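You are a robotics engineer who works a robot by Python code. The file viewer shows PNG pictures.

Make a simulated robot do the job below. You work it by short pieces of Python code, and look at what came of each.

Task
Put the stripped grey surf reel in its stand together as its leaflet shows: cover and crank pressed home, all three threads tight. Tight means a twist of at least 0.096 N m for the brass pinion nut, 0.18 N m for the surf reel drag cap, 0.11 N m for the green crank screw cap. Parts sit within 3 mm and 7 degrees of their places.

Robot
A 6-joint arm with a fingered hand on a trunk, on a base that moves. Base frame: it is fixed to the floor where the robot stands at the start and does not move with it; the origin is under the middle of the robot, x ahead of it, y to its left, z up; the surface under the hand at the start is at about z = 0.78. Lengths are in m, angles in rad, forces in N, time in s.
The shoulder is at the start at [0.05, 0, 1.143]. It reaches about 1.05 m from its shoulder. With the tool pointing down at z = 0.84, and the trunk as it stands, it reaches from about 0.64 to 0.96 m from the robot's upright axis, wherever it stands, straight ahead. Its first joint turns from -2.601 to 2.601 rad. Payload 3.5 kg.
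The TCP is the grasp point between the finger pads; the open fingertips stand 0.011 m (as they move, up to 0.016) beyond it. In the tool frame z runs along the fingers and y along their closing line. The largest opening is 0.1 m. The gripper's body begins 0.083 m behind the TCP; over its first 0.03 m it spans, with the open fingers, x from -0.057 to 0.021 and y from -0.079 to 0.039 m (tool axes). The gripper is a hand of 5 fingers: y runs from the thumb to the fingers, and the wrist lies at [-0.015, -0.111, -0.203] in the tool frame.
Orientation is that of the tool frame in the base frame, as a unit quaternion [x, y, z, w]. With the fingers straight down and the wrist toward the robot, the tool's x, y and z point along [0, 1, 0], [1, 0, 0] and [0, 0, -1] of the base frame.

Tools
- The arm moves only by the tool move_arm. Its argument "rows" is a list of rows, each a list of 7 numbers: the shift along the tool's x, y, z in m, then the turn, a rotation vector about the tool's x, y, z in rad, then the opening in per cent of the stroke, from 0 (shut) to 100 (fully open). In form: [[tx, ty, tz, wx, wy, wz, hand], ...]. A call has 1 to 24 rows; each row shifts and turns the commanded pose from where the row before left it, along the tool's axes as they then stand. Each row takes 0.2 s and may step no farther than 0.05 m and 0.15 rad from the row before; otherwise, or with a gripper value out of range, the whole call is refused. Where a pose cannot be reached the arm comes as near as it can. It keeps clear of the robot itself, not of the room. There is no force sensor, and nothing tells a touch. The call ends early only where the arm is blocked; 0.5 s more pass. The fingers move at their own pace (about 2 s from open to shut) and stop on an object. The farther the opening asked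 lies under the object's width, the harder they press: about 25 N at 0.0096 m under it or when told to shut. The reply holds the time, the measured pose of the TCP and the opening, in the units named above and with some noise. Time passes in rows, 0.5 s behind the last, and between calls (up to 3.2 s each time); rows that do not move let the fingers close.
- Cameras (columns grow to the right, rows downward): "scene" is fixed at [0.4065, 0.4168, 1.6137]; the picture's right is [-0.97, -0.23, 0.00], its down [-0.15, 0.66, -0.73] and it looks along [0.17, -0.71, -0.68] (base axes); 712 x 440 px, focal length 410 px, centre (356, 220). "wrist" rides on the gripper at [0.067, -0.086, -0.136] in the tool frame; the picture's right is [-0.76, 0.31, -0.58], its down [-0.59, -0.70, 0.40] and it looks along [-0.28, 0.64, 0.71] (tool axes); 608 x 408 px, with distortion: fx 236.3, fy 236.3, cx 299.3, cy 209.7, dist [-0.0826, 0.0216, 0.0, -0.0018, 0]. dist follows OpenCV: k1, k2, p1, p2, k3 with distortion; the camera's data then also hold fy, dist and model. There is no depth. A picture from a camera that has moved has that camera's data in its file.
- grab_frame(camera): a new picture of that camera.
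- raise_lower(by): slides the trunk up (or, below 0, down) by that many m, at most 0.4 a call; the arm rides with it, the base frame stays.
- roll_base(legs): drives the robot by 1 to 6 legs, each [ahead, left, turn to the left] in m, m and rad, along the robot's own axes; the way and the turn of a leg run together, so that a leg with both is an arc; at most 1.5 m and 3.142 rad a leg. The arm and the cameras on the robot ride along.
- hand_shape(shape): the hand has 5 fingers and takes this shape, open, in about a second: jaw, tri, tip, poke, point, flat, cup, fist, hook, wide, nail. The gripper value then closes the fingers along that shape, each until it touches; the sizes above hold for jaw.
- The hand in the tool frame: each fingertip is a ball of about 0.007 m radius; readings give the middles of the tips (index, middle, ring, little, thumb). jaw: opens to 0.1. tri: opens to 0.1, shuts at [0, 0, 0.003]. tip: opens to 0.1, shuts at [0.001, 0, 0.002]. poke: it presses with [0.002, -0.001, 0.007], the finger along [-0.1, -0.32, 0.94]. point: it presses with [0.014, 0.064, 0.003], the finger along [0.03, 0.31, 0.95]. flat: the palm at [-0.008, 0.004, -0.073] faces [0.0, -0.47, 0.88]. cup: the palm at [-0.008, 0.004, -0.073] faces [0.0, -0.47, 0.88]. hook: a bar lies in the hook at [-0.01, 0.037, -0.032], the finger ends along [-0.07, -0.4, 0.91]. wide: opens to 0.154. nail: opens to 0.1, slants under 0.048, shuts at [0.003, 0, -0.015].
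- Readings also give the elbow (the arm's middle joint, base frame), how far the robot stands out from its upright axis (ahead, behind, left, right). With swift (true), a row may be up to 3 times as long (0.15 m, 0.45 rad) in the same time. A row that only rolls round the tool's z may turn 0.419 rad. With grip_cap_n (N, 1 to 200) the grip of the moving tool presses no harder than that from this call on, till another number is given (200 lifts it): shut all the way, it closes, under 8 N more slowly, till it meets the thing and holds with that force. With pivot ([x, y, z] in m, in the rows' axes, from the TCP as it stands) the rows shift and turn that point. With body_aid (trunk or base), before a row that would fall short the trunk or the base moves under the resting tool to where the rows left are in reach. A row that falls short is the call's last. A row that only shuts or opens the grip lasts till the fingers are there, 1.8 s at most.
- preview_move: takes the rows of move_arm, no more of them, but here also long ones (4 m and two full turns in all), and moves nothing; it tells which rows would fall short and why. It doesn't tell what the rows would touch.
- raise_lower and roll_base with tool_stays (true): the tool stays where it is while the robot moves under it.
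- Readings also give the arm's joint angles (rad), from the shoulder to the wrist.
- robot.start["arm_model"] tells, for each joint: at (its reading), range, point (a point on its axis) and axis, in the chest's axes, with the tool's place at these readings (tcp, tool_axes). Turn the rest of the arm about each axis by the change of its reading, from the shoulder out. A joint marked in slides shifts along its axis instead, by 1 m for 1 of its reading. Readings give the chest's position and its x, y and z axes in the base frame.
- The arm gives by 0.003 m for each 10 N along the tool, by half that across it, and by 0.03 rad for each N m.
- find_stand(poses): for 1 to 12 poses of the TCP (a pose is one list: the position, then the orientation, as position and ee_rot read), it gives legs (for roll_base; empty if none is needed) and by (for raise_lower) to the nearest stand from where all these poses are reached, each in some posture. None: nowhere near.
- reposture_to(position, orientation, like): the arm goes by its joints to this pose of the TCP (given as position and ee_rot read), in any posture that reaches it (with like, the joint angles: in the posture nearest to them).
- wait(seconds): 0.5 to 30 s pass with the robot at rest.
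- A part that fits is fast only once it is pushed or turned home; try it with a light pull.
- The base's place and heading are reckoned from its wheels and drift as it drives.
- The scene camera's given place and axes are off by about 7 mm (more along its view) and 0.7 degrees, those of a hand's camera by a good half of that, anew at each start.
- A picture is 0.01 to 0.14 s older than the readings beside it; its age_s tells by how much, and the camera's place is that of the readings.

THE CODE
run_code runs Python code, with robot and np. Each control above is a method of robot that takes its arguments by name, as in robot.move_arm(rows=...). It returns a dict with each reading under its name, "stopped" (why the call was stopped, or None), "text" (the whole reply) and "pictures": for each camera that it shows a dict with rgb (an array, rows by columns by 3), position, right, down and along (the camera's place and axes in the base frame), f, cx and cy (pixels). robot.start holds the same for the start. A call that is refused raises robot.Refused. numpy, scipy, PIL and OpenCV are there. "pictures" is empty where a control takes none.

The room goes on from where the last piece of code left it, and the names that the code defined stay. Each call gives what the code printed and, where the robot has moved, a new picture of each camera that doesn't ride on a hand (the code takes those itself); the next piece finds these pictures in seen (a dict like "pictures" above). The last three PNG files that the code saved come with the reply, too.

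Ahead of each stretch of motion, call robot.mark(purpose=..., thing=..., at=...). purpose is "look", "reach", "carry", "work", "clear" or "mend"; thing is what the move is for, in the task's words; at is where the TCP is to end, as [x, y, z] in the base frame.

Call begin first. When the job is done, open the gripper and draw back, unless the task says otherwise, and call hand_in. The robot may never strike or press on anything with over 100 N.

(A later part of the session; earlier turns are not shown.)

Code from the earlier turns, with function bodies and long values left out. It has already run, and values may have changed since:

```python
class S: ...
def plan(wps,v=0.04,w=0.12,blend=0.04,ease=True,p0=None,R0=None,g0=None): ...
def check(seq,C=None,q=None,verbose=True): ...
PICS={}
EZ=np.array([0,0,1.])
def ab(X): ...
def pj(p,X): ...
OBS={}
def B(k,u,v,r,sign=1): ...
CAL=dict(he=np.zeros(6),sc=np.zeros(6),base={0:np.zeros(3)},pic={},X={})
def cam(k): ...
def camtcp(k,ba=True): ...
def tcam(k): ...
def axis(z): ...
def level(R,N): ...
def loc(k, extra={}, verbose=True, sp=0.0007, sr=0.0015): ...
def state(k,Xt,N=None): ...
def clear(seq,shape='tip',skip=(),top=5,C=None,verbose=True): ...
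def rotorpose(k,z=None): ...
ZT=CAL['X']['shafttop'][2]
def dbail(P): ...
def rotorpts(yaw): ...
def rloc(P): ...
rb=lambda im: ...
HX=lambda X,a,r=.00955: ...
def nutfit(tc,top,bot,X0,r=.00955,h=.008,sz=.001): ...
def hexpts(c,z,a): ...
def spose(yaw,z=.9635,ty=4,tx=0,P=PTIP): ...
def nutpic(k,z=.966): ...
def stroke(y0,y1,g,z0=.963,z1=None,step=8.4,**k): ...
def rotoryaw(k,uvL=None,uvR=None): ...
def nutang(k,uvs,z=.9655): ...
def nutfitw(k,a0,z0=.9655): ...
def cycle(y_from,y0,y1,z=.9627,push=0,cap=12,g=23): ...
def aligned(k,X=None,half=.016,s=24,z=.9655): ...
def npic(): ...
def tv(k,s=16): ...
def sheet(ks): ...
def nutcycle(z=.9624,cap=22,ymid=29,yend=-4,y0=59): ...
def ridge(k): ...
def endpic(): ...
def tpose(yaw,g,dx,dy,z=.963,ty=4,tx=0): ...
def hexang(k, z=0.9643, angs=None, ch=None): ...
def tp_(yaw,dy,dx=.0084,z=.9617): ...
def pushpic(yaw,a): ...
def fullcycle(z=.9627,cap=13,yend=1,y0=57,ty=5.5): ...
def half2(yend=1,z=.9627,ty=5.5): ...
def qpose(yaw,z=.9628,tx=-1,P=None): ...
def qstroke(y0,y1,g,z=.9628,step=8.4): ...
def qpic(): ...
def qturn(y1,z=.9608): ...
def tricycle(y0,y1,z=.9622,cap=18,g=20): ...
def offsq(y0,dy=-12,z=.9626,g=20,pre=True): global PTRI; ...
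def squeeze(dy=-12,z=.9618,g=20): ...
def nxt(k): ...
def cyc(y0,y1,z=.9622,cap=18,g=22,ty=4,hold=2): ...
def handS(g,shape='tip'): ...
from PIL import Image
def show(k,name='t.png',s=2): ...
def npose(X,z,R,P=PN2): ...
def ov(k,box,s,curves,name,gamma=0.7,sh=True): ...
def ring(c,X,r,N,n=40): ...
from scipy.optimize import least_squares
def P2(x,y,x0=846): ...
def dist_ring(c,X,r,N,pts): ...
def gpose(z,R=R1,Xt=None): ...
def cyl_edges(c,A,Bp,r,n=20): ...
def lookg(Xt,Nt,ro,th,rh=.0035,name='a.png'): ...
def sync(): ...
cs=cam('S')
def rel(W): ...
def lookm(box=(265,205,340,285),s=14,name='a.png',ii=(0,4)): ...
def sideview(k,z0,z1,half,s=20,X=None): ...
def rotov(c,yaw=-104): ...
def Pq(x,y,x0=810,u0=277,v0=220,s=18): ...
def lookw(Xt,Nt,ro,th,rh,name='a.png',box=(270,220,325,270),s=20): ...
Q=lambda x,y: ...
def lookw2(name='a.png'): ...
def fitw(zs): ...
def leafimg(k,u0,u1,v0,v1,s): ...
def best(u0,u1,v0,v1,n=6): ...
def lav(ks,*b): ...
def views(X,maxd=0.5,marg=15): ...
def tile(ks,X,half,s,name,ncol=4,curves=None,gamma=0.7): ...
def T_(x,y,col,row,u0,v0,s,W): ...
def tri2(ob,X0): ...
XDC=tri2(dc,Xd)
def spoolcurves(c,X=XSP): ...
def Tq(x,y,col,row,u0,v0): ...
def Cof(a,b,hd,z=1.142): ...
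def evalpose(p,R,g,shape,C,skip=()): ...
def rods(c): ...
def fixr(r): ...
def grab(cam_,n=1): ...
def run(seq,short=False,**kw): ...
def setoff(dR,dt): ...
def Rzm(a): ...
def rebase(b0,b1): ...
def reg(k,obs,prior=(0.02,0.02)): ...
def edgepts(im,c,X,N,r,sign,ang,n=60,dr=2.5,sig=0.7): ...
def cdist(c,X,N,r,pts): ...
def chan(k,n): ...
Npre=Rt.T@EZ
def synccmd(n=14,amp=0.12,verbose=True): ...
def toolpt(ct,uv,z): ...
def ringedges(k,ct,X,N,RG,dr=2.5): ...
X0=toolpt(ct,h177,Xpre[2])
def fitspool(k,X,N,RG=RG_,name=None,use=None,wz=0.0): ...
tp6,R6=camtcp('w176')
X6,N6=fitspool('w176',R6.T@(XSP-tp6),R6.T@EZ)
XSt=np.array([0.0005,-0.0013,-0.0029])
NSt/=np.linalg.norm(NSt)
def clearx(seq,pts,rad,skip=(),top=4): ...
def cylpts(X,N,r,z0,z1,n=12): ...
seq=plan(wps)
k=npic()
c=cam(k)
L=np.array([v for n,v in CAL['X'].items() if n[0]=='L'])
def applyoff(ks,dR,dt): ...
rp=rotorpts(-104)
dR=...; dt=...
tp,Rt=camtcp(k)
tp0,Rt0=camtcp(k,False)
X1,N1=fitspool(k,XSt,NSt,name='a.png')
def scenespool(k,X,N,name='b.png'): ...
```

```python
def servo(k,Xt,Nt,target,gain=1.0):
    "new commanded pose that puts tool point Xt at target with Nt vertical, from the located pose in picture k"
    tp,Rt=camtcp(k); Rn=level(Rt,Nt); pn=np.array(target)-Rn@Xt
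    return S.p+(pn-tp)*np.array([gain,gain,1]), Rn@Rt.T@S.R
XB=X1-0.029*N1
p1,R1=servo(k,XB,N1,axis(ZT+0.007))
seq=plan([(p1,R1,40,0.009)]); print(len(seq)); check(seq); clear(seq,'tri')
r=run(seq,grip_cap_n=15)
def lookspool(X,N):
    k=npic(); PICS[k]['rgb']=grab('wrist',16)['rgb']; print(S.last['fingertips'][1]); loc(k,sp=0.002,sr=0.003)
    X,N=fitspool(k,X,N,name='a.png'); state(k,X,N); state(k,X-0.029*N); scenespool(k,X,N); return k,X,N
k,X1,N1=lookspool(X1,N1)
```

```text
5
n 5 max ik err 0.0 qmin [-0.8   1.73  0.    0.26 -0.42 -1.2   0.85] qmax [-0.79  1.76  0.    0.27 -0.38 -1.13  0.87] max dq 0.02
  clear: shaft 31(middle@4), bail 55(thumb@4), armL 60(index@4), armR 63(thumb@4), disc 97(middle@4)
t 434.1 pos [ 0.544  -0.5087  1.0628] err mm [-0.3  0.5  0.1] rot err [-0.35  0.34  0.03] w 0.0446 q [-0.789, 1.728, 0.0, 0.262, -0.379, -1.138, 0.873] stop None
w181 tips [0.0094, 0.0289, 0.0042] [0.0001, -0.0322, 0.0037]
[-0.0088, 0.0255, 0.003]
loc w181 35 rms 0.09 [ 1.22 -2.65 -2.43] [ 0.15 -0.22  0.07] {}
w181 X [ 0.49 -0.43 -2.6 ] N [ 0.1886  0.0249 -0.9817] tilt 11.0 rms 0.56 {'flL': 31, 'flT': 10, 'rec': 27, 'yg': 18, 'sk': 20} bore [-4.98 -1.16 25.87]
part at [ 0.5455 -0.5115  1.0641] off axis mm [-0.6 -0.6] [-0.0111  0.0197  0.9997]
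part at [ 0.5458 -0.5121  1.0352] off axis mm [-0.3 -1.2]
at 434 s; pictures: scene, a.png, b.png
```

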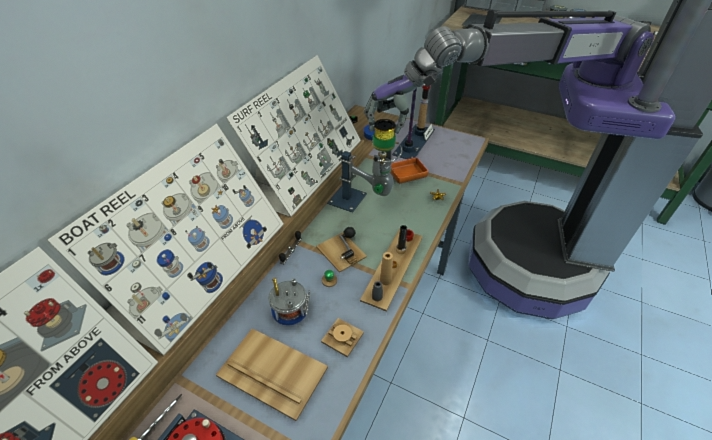

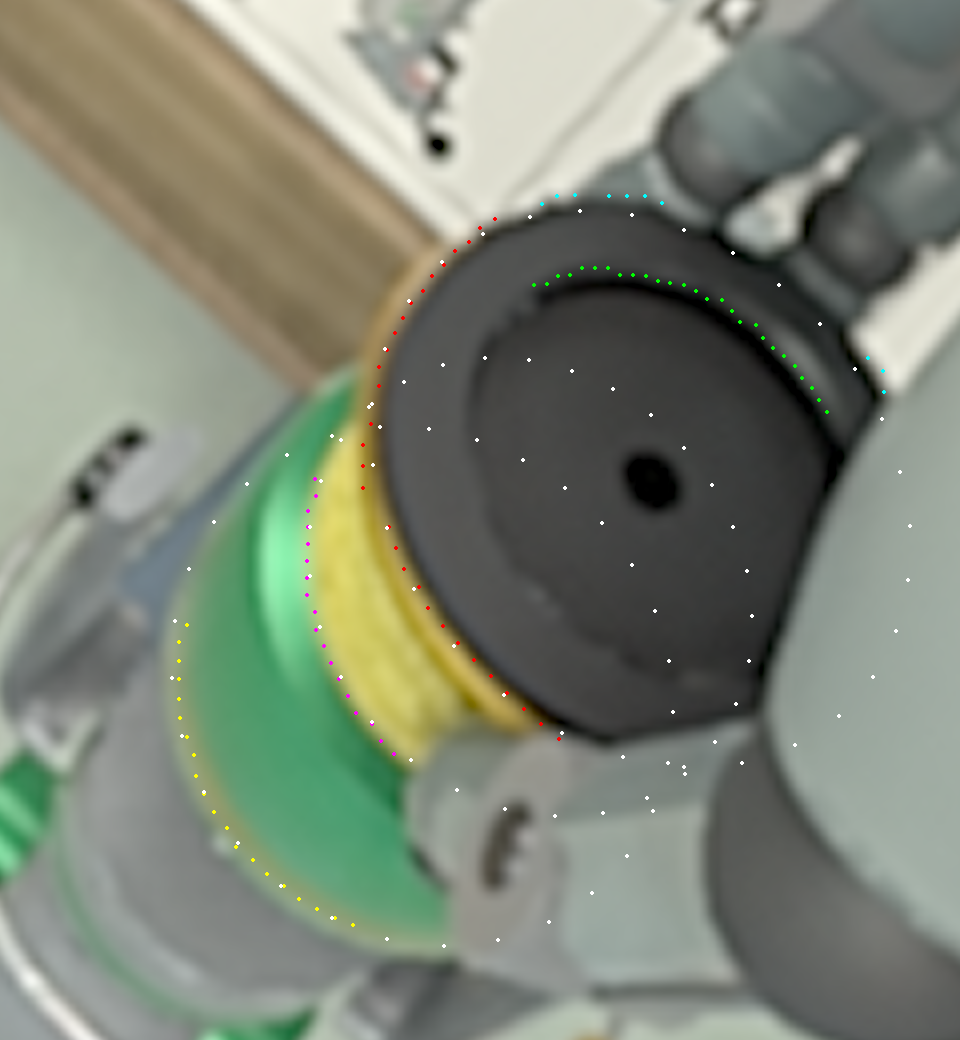

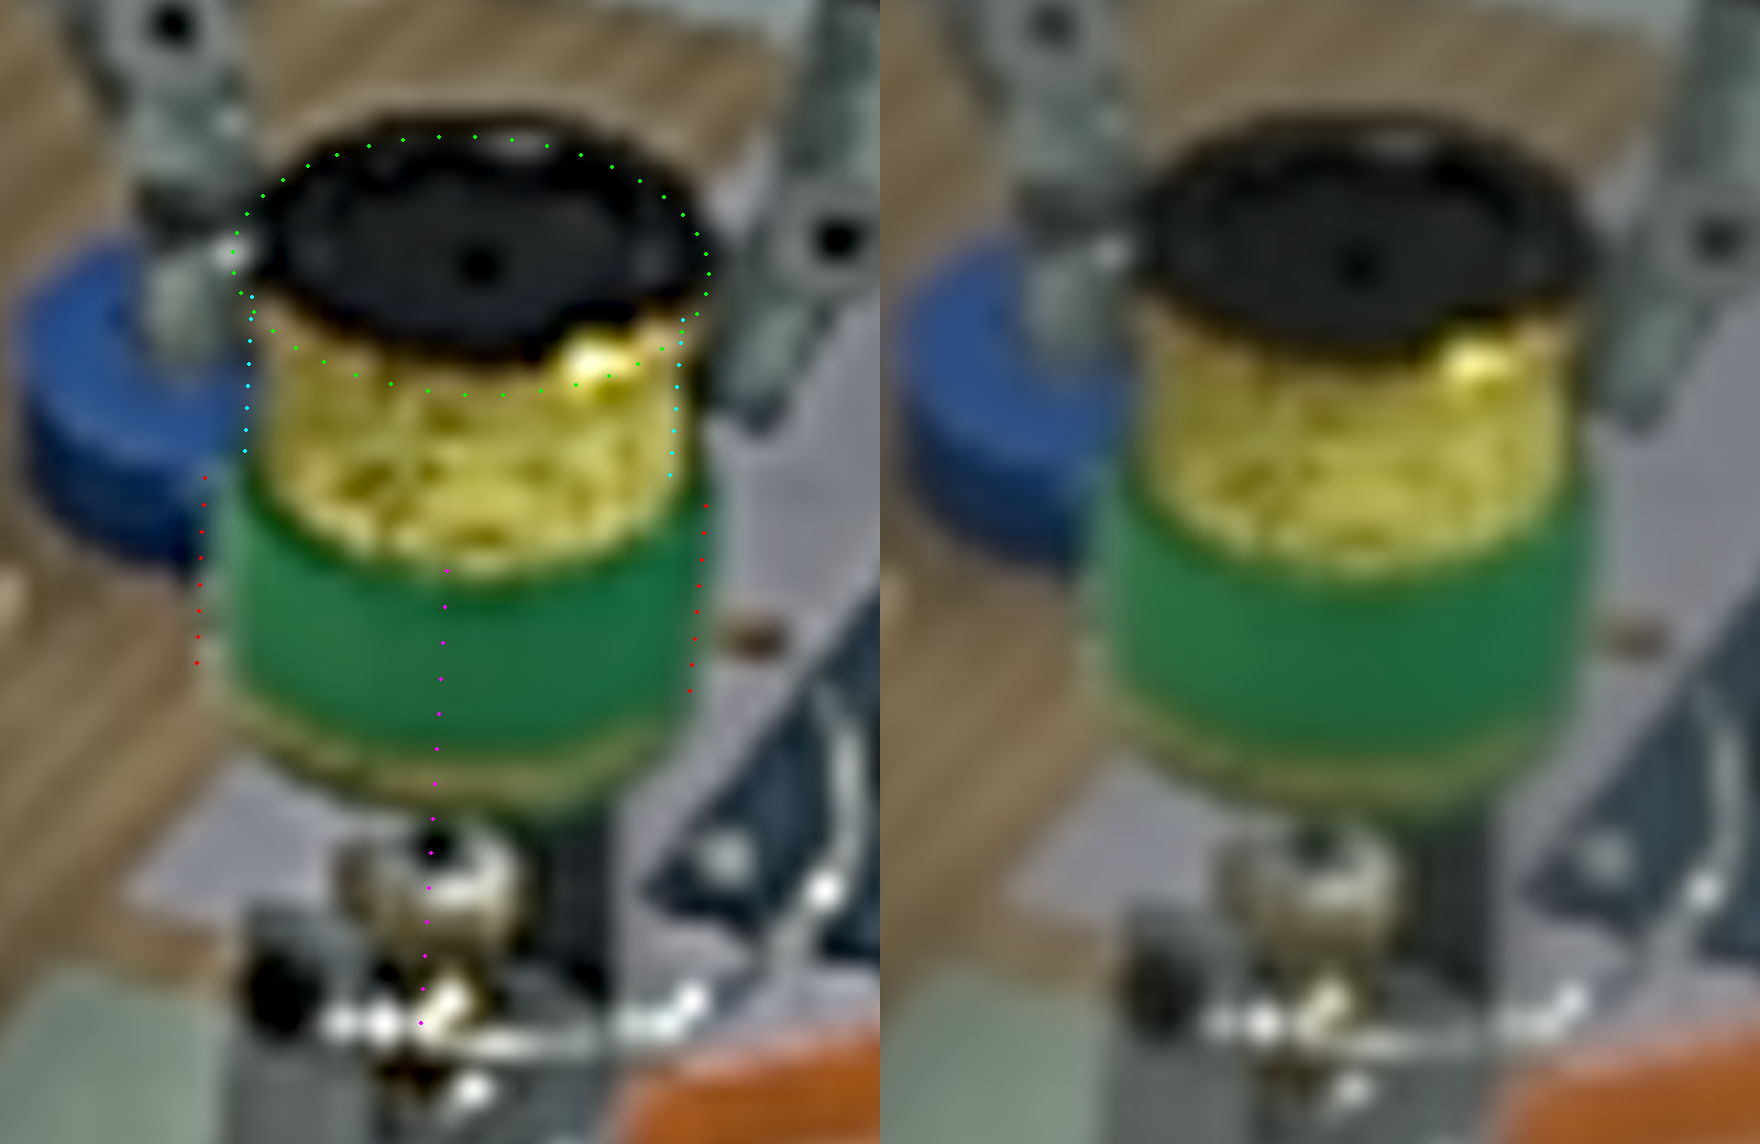

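```python
RG2={'flL':[.0274,0.002,'gs',1,[(105,160),(200,240)]],'rec':[.0175,0.001,'gs',-1,[(240,340)]],'yg':[.0248,-.0245,'gr',1,[(125,215)]],'sk':[.0295,-.050,'gr',-1,[(95,205)]],'flT':[.0274,0.0047,'gs',1,[(245,262),(332,345)]]}
ct=tcam('w177')
for it in range(4):
    E_=ringedges('w177',ct,X0,Npre,RG2,dr=3)
    for nm,pts in E_.items():
        r_,dz=RG2[nm][:2]
        f=lambda x: np.r_[cdist(ct,X0+(dz+x[1]*1e-3)*Npre,Npre,r_+x[0]*1e-3,pts),x[0]*0.3,x[1]*0.1]
        s=least_squares(f,[0,0],loss='soft_l1',f_scale=0.3,jac=lambda d:np.array([(f(d+e*.05)-f(d-e*.05))/.1 for e in np.eye(2)]).T)
        RG2[nm][:2]=[r_+s.x[0]*1e-3,dz+s.x[1]*1e-3]
        if it==3: print(nm,len(pts),np.round(np.array(RG2[nm][:2])*1e3,2),'rms',np.sqrt(np.mean(s.fun**2)).round(2))
fitspool('w177',X0,Npre,RG2,name='b.png')
X6,N6=fitspool('w176',X6,N6,RG2); print('world',tp6+R6@X6,R6@N6)
for kk in ('w178','w179'): fitspool(kk,XSt,NSt,RG2)
for kk in ('w180','w181'):
    Xa,Na=fitspool(kk,X1,N1,RG2,name='a.png'); state(kk,Xa,Na); state(kk,Xa-0.029*Na)
for kk in ('scw180','scw181'):
    kw_=kk[2:]; tp,Rt=camtcp(kw_); Xa,Na=fitspool(kw_,X1,N1,RG2); uv=pj(cs,tp+Rt@Xa)[0]; print(kk,uv,B(kk,uv[0]+.3,uv[1]-.5,1.6,-1))
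```

```text
flL 21 [27.36  1.68] rms 0.38
rec 24 [13.82  5.4 ] rms 1.1
yg 20 [ 24.6 -25. ] rms 0.29
sk 24 [ 29.47 -49.61] rms 0.29
flT 9 [27.18  4.95] rms 0.32
w177 X [ 0.37  1.62 -1.58] N [-0.0025 -0.0124 -0.9999] tilt 0.7 rms 0.53 {'flL': 23, 'rec': 22, 'yg': 20, 'sk': 24, 'flT': 9} bore [ 0.44  1.98 27.42]
w176 X [-1.74  0.72 23.6 ] N [ 0.0035 -0.0151 -0.9999] tilt 0.9 rms 0.72 {'flL': 22, 'rec': 21, 'yg': 20, 'sk': 26, 'flT': 9} bore [-1.84  1.16 52.6 ]
world [ 0.5857 -1.0122  0.8352] [-0.0059 -0.0016  1.    ]
w178 X [ 0.69 -1.78 -3.85] N [ 0.1026  0.0473 -0.9936] tilt 6.5 rms 0.63 {'flL': 22, 'rec': 20, 'yg': 20, 'sk': 24, 'flT': 8} bore [-2.29 -3.15 24.97]
w179 X [ 1.1  -1.73 -3.99] N [ 0.1078  0.0549 -0.9927] tilt 6.9 rms 0.54 {'flL': 22, 'rec': 23, 'yg': 20, 'sk': 24, 'flT': 8} bore [-2.03 -3.32 24.8 ]
w180 X [ 1.71 -1.62 -4.52] N [ 0.1783  0.0591 -0.9822] tilt 10.8 rms 0.65 {'flL': 23, 'rec': 22, 'yg': 20, 'sk': 25, 'flT': 8} bore [-3.46 -3.34 23.97]
part at [ 0.5457 -0.5092  1.0953] off axis mm [-0.5  1.7] [0.0053 0.0736 0.9973]
part at [ 0.5455 -0.5114  1.0664] off axis mm [-0.6 -0.4] 
w181 X [ 1.25 -1.92 -5.31] N [ 0.1837  0.0413 -0.9821] tilt 10.9 rms 0.62 {'flL': 23, 'rec': 19, 'yg': 20, 'sk': 25, 'flT': 8} bore [-4.08 -3.12 23.17]
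part at [ 0.5439 -0.5113  1.0669] off axis mm [-2.2 -0.4] [0.0055 0.0152 0.9999]
part at [ 0.5437 -0.5117  1.0379] off axis mm [-2.4 -0.8] 
w180 X [ 1.71 -1.62 -4.52] N [ 0.1783  0.0591 -0.9822] tilt 10.8 rms 0.65 {'flL': 23, 'rec': 22, 'yg': 20, 'sk': 25, 'flT': 8} bore [-3.46 -3.34 23.97]
scw180 [384.2553 115.6147] [384.3446 115.8426]
w181 X [ 1.25 -1.92 -5.31] N [ 0.1837  0.0413 -0.9821] tilt 10.9 rms 0.62 {'flL': 23, 'rec': 19, 'yg': 20, 'sk': 25, 'flT': 8} bore [-4.08 -3.12 23.17]
scw181 [384.5183 125.3515] [384.2439 125.6034]
at 434 s; pictures: b.png, a.png
```

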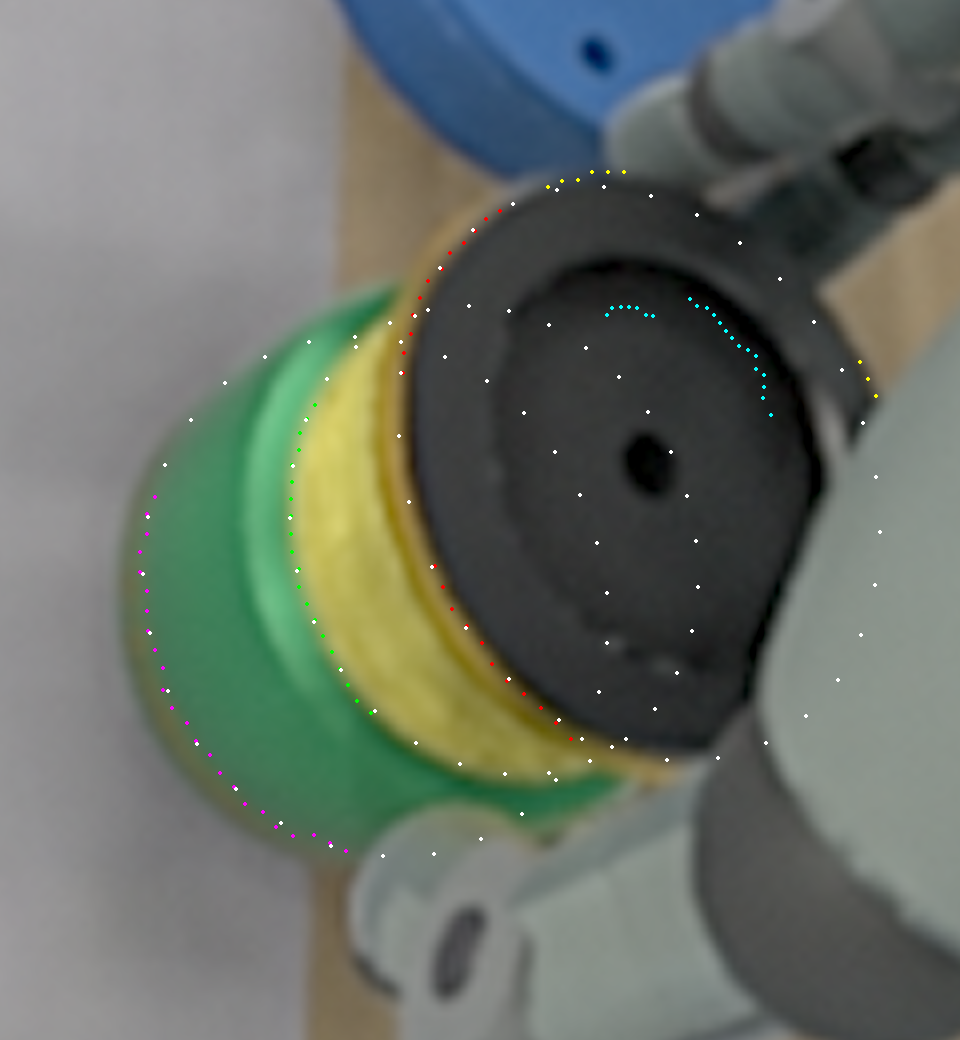

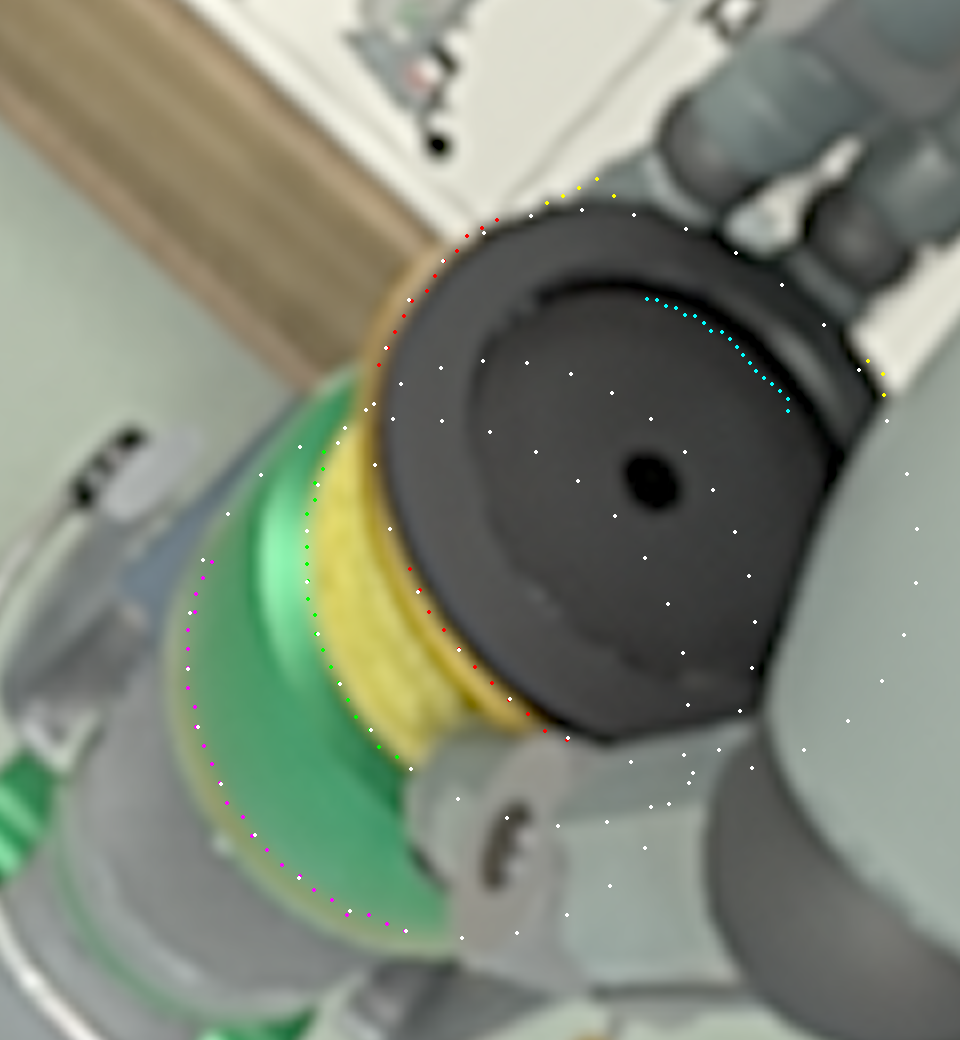

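```python
def fixdepth(k,X,z):
    o=tcam(k)['position']; return o+(X-o)*(z-o[2])/(X[2]-o[2])
X1=fixdepth(k,Xa,-0.0038); N1=np.array([0.186,0.034,-0.982]); N1/=np.linalg.norm(N1); XB=X1-0.029*N1
state(k,XB,N1)
p1,R1=servo(k,XB,N1,axis(ZT-0.002))
d=p1-S.p; print(d)
seq=[(S.p+d*np.array([a,a,b]),R1,40) for a,b in ((0.7,0.15),(1,0.35),(1,0.55),(1,0.72),(1,0.87),(1,1.0))]
r=run(seq,grip_cap_n=15)
def lookspool(X,N,z=-0.0038):
    k=npic(); PICS[k]['rgb']=grab('wrist',16)['rgb']; print(S.last['fingertips'][1]); loc(k,sp=0.002,sr=0.003)
    X,N=fitspool(k,X,N,RG2,name='a.png',use=('flL','yg','sk','flT')); print('hole px',B(k,*pj(tcam(k),X)[0],4,-1))
    X=fixdepth(k,X,z); state(k,X,N); state(k,X-0.029*N); scenespool(k,X,N)
    tp,Rt=camtcp(k); uv=pj(cs,tp+Rt@X)[0]; print('scene hole res',B('sc'+k,uv[0],uv[1],1.6,-1)-uv)
    return k,X,N
print('hole px before',B(k,*pj(tcam(k),X1)[0],4,-1))
k,X2_,N2_=lookspool(X1,N1)
```

```text
part at [ 0.545  -0.5122  1.0363] off axis mm [-1.1 -1.3] [-0.0019  0.0173  0.9998]
[ 0.0011  0.0009 -0.0108]
t 435.7 pos [ 0.5456 -0.5089  1.051 ] err mm [ 0.2 -0.6 -1. ] rot err [-0.11 -0.01  0.11] w 0.0446 q [-0.785, 1.71, 0.0, 0.257, -0.372, -1.107, 0.883] stop None
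hole px before [301.0231 249.7905]
w182 tips [0.0096, 0.0282, 0.0033] [0.0006, -0.0314, 0.0025]
[-0.0088, 0.0255, 0.003]
loc w182 36 rms 0.1 [ 1.73 -2.14 -0.84] [ 0.12 -0.18 -0.05] {}
w182 X [ 1.39 -1.6  -4.66] N [ 0.195   0.0448 -0.9798] tilt 11.5 rms 0.48 {'flL': 23, 'yg': 20, 'sk': 25, 'flT': 7} bore [-4.26 -2.9  23.75]
hole px [300.5862 249.481 ]
part at [ 0.5465 -0.5113  1.0536] off axis mm [ 0.3 -0.4] [0.0058 0.0066 1.    ]
part at [ 0.5463 -0.5115  1.0246] off axis mm [ 0.2 -0.6] 
scene hole res [ 0.3401 -0.3773]
at 436 s; pictures: scene, a.png, b.png
```

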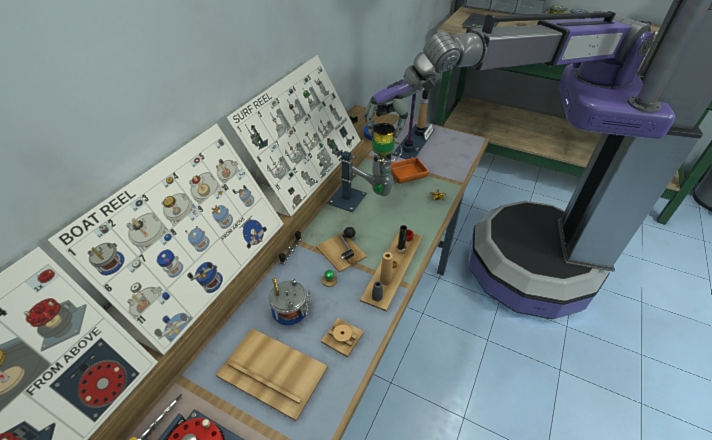

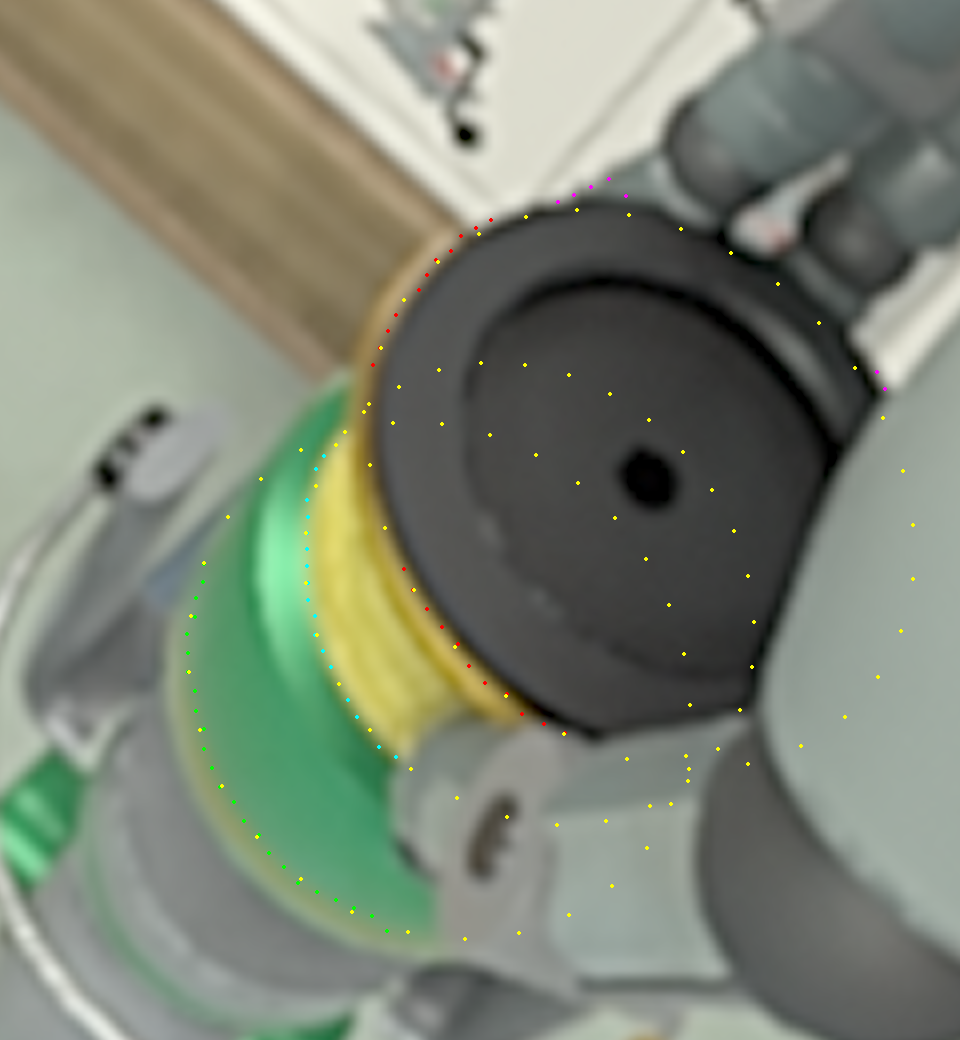

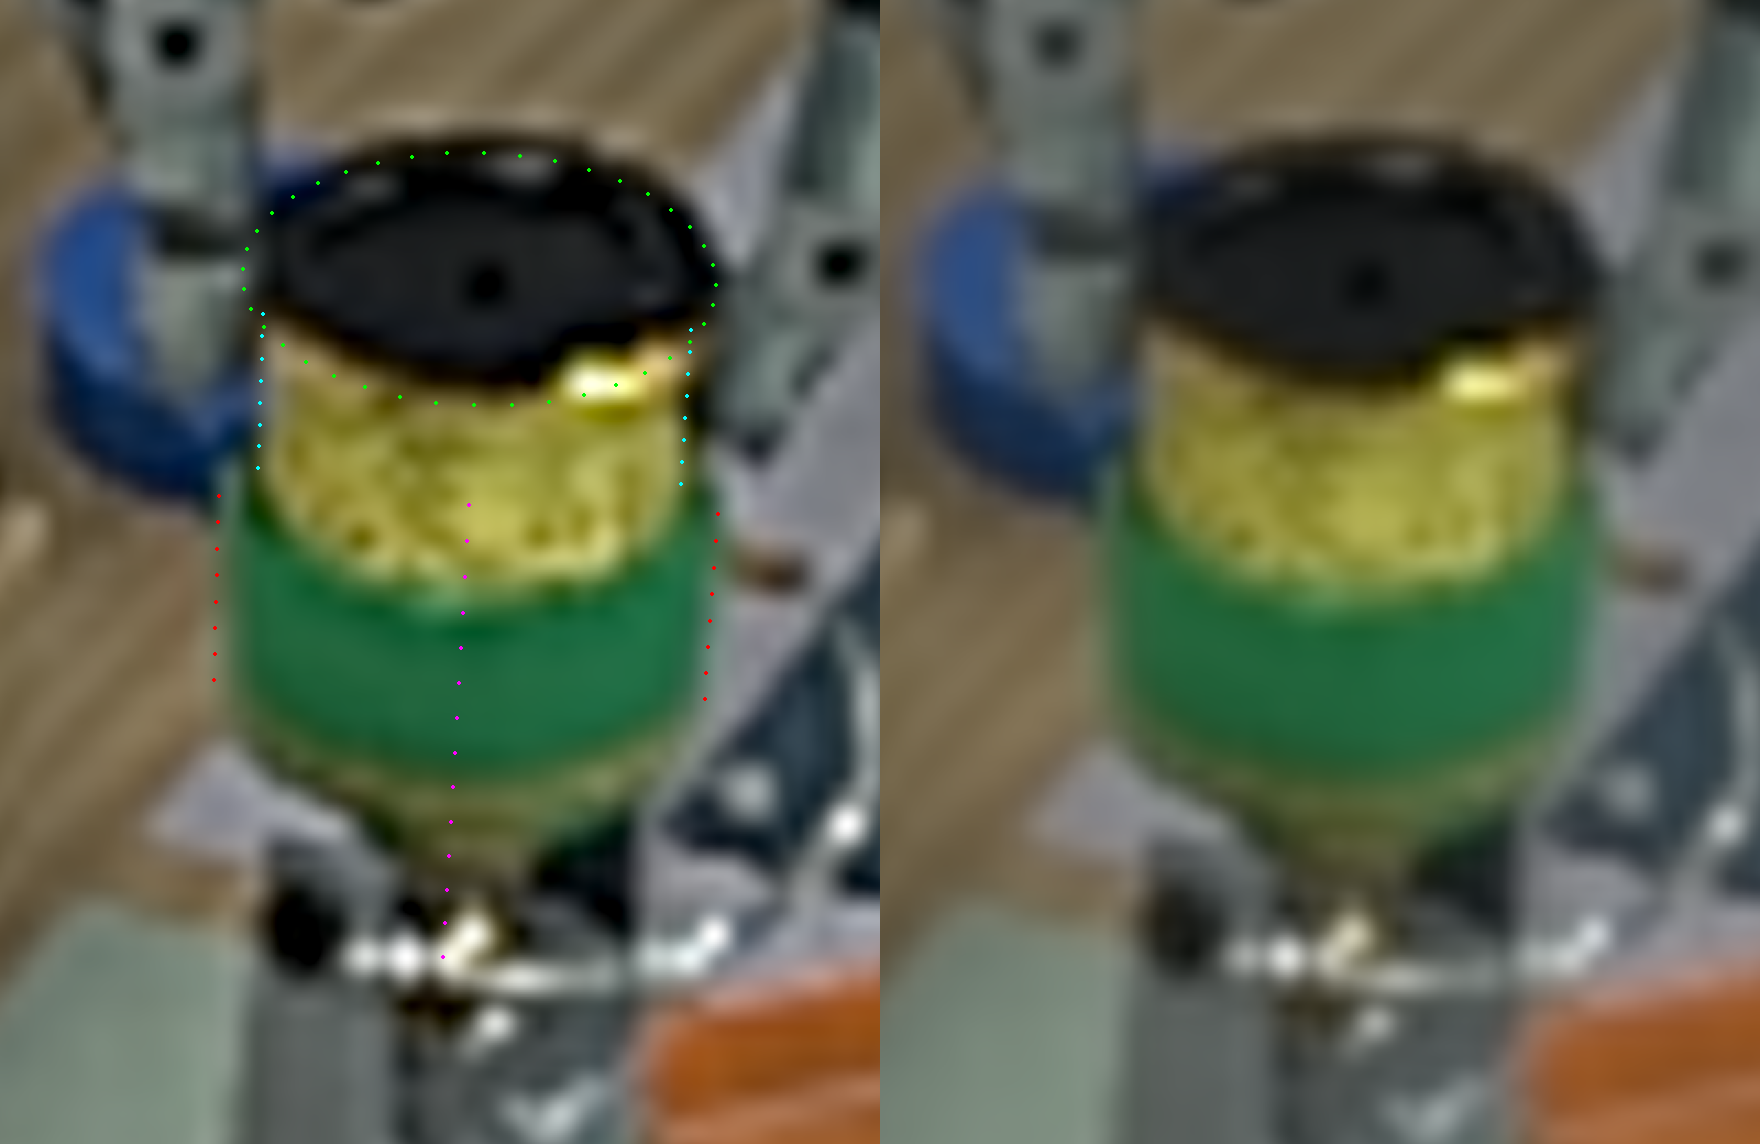

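```python
def guarded(steps,dirv,g,px0=None,tol=0.0022,pxtol=1.2,blob=(4,-1),**kw):
    e0=np.array(S.last['position'])-S.p
    for st in steps:
        p0=S.p.copy(); n=max(1,int(np.ceil(st/0.003)))
        r=run([(p0+dirv*st*(i+1)/n,S.R,g) for i in range(n)],**kw)
        e=np.array(r['position'])-S.p; lag=-(e-e0)@dirv
        sh=0
        if px0 is not None:
            PICS['tmp']={'rgb':grab('wrist',4)['rgb']}; h=B('tmp',*px0,*blob); sh=np.linalg.norm(h-px0); print('   lag mm %.1f'%(lag*1e3),'px',np.round(h-px0,2))
        if r['stopped'] or lag>tol or sh>pxtol: print('   STOP'); return False
    return True
h0=B(k,300.6,249.5,4,-1)
S.p=S.p+0; 
ok=guarded([0.004,0.005,0.007],-EZ,40,h0,grip_cap_n=15)
k,X2_,N2_=lookspool(X2_,N2_)
```

```text
t 436.5 pos [ 0.5453 -0.509   1.048 ] err mm [-0.1 -0.7  0. ] rot err [-0.11 -0.01  0.11] w 0.0443 q [-0.785, 1.707, 0.0, 0.257, -0.374, -1.101, 0.887] stop None
   lag mm 1.0 px [ 0.27 -0.4 ]
t 437.4 pos [ 0.5445 -0.5087  1.0441] err mm [-0.9 -0.4  1.1] rot err [-0.11 -0.01  0.11] w 0.0442 q [-0.785, 1.7, 0.0, 0.257, -0.374, -1.096, 0.888] stop None
   lag mm 2.1 px [-0.01 -0.69]
t 438.7 pos [ 0.5438 -0.5094  1.0359] err mm [-1.6 -1.1 -0.1] rot err [-0.11 -0.01  0.11] w 0.0444 q [-0.785, 1.689, 0.0, 0.255, -0.377, -1.087, 0.894] stop None
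   lag mm 0.9 px [ 0.46 -1.12]
   STOP
w183 tips [0.0096, 0.0282, 0.0033] [0.0003, -0.0305, 0.0021]
[-0.0091, 0.0259, 0.0043]
loc w183 36 rms 0.11 [ 1.38 -2.86 -1.04] [ 0.14 -0.07 -0.03] {}
w183 X [ 1.33 -0.92 -4.73] N [ 0.2441  0.045  -0.9687] tilt 14.4 rms 0.53 {'flL': 23, 'yg': 21, 'sk': 25, 'flT': 8} bore [-5.75 -2.22 23.36]
hole px [301.0939 248.3934]
part at [ 0.5466 -0.5109  1.0384] off axis mm [0.5 0. ] [0.0052 0.0571 0.9984]
part at [ 0.5465 -0.5126  1.0095] off axis mm [ 0.4 -1.6] 
scene hole res [ 0.0931 -0.3836]
at 439 s; pictures: scene, a.png, b.png
```

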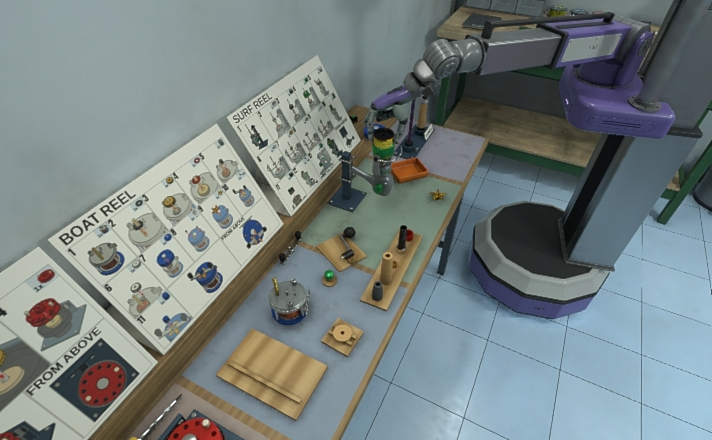

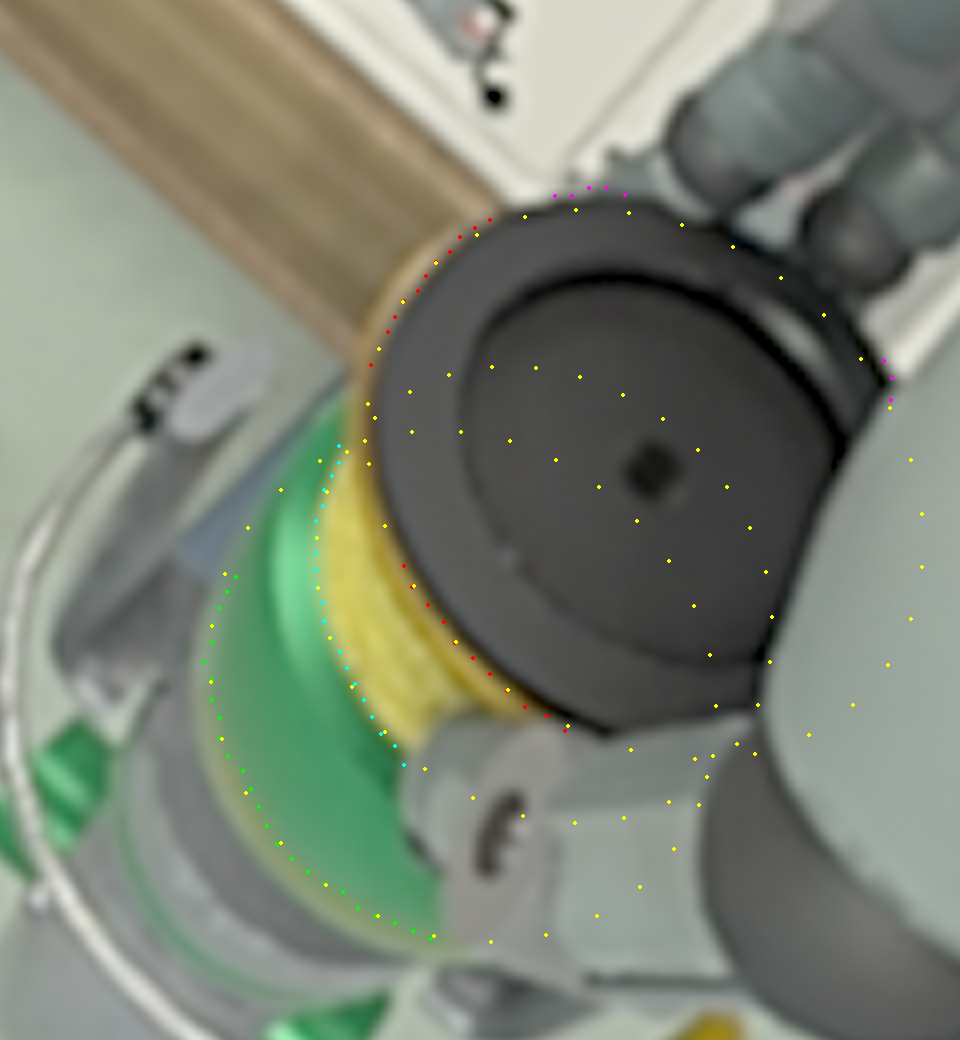

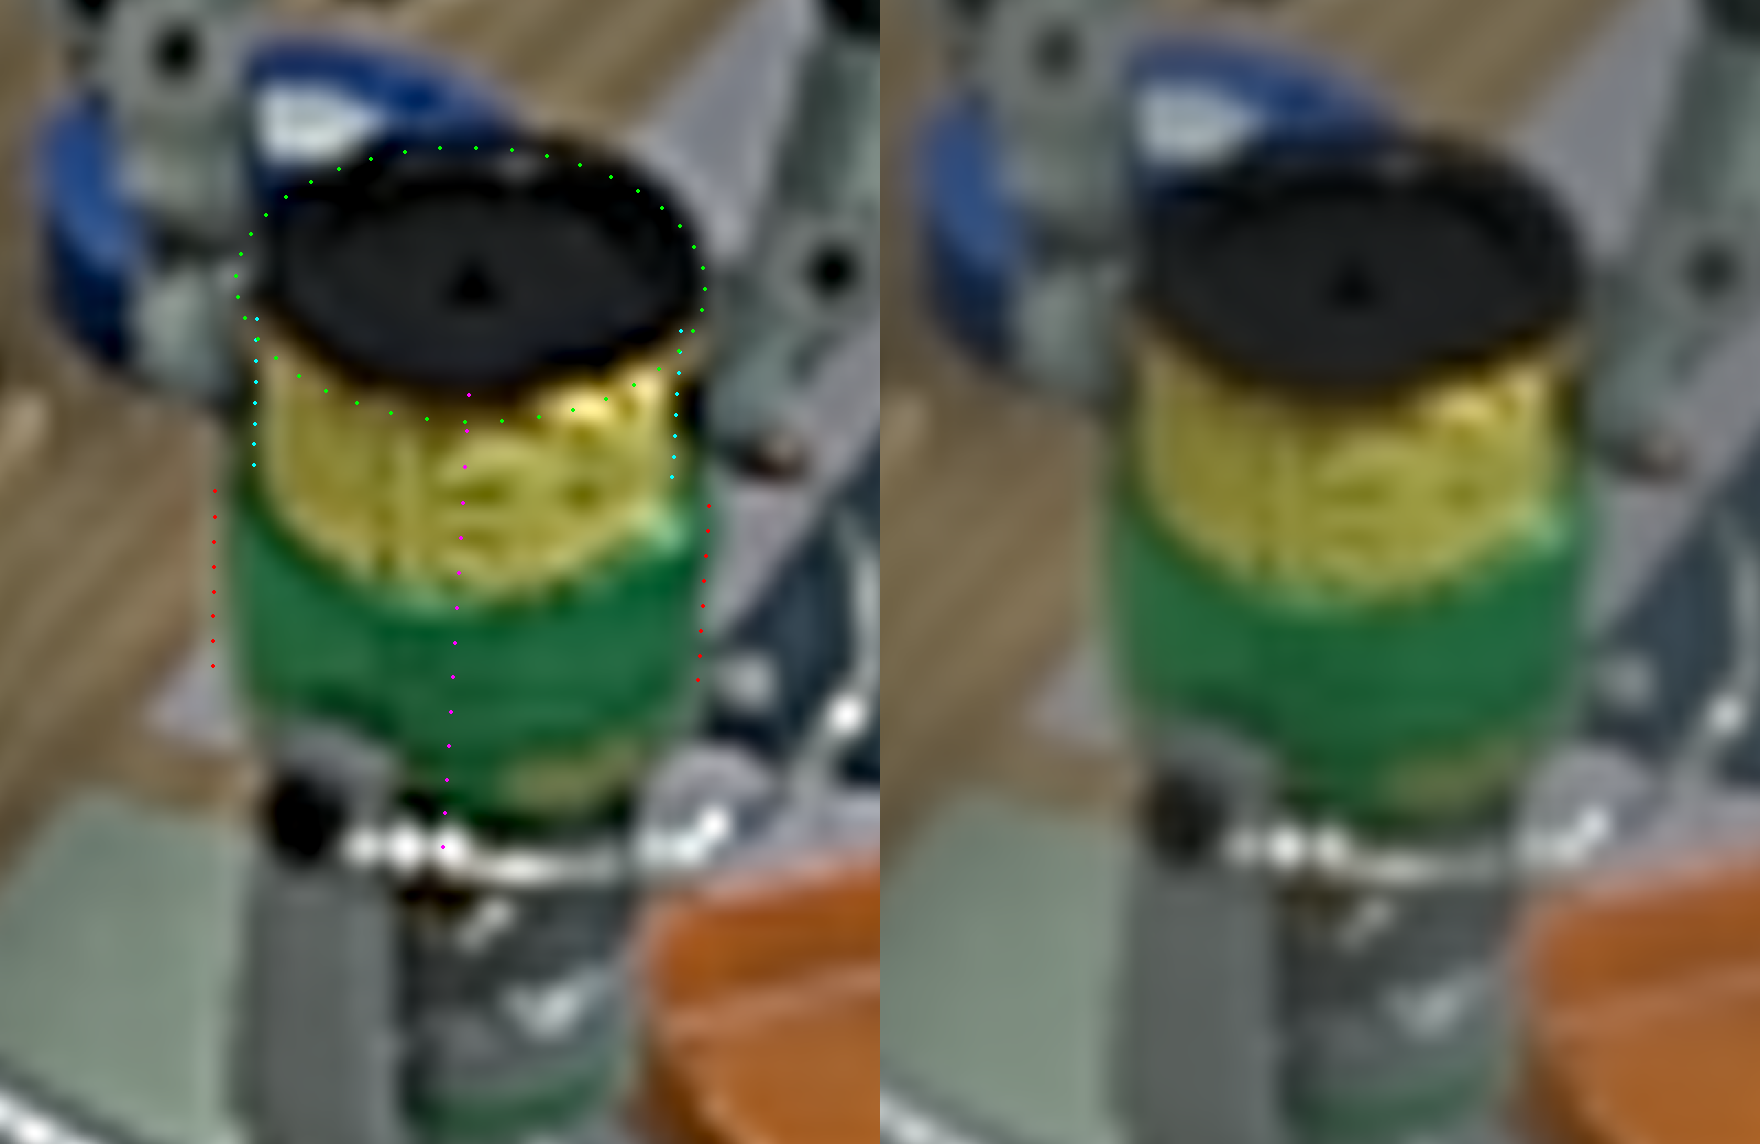

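```python
h0=B(k,301.1,248.4,4,-1)
ok=guarded([0.006,0.008],-EZ+np.array([0.02,-0.02,0]),40,None,grip_cap_n=6)
k,X2_,N2_=lookspool(X2_,N2_)
```

```text
t 439.6 pos [ 0.5448 -0.5091  1.0306] err mm [-0.8 -0.7  0.6] rot err [-0.11 -0.01  0.11] w 0.0448 q [-0.785, 1.682, 0.0, 0.255, -0.377, -1.079, 0.895] stop None
t 440.6 pos [ 0.5454 -0.5078  1.0231] err mm [-0.3  0.8  1.1] rot err [-0.11 -0.01  0.11] w 0.0447 q [-0.785, 1.672, 0.0, 0.253, -0.379, -1.07, 0.901] stop None
w184 tips [0.0094, 0.0302, 0.0037] [-0.0011, -0.0318, 0.0026]
[-0.0091, 0.0259, 0.0043]
loc w184 35 rms 0.05 [ 1.49 -2.04  0.23] [-0.05 -0.09 -0.18] {}
w184 X [ 1.02 -0.48 -3.87] N [ 0.228   0.0436 -0.9727] tilt 13.4 rms 1.41 {'flL': 23, 'yg': 21, 'sk': 25, 'flT': 7} bore [-5.59 -1.74 24.33]
hole px [299.806  243.8759]
part at [ 0.5466 -0.5104  1.0256] off axis mm [0.5 0.5] [0.0065 0.0425 0.9991]
part at [ 0.5464 -0.5117  0.9966] off axis mm [ 0.3 -0.8] 
scene hole res [-1.2761  1.1694]
at 441 s; pictures: scene, a.png, b.png
```

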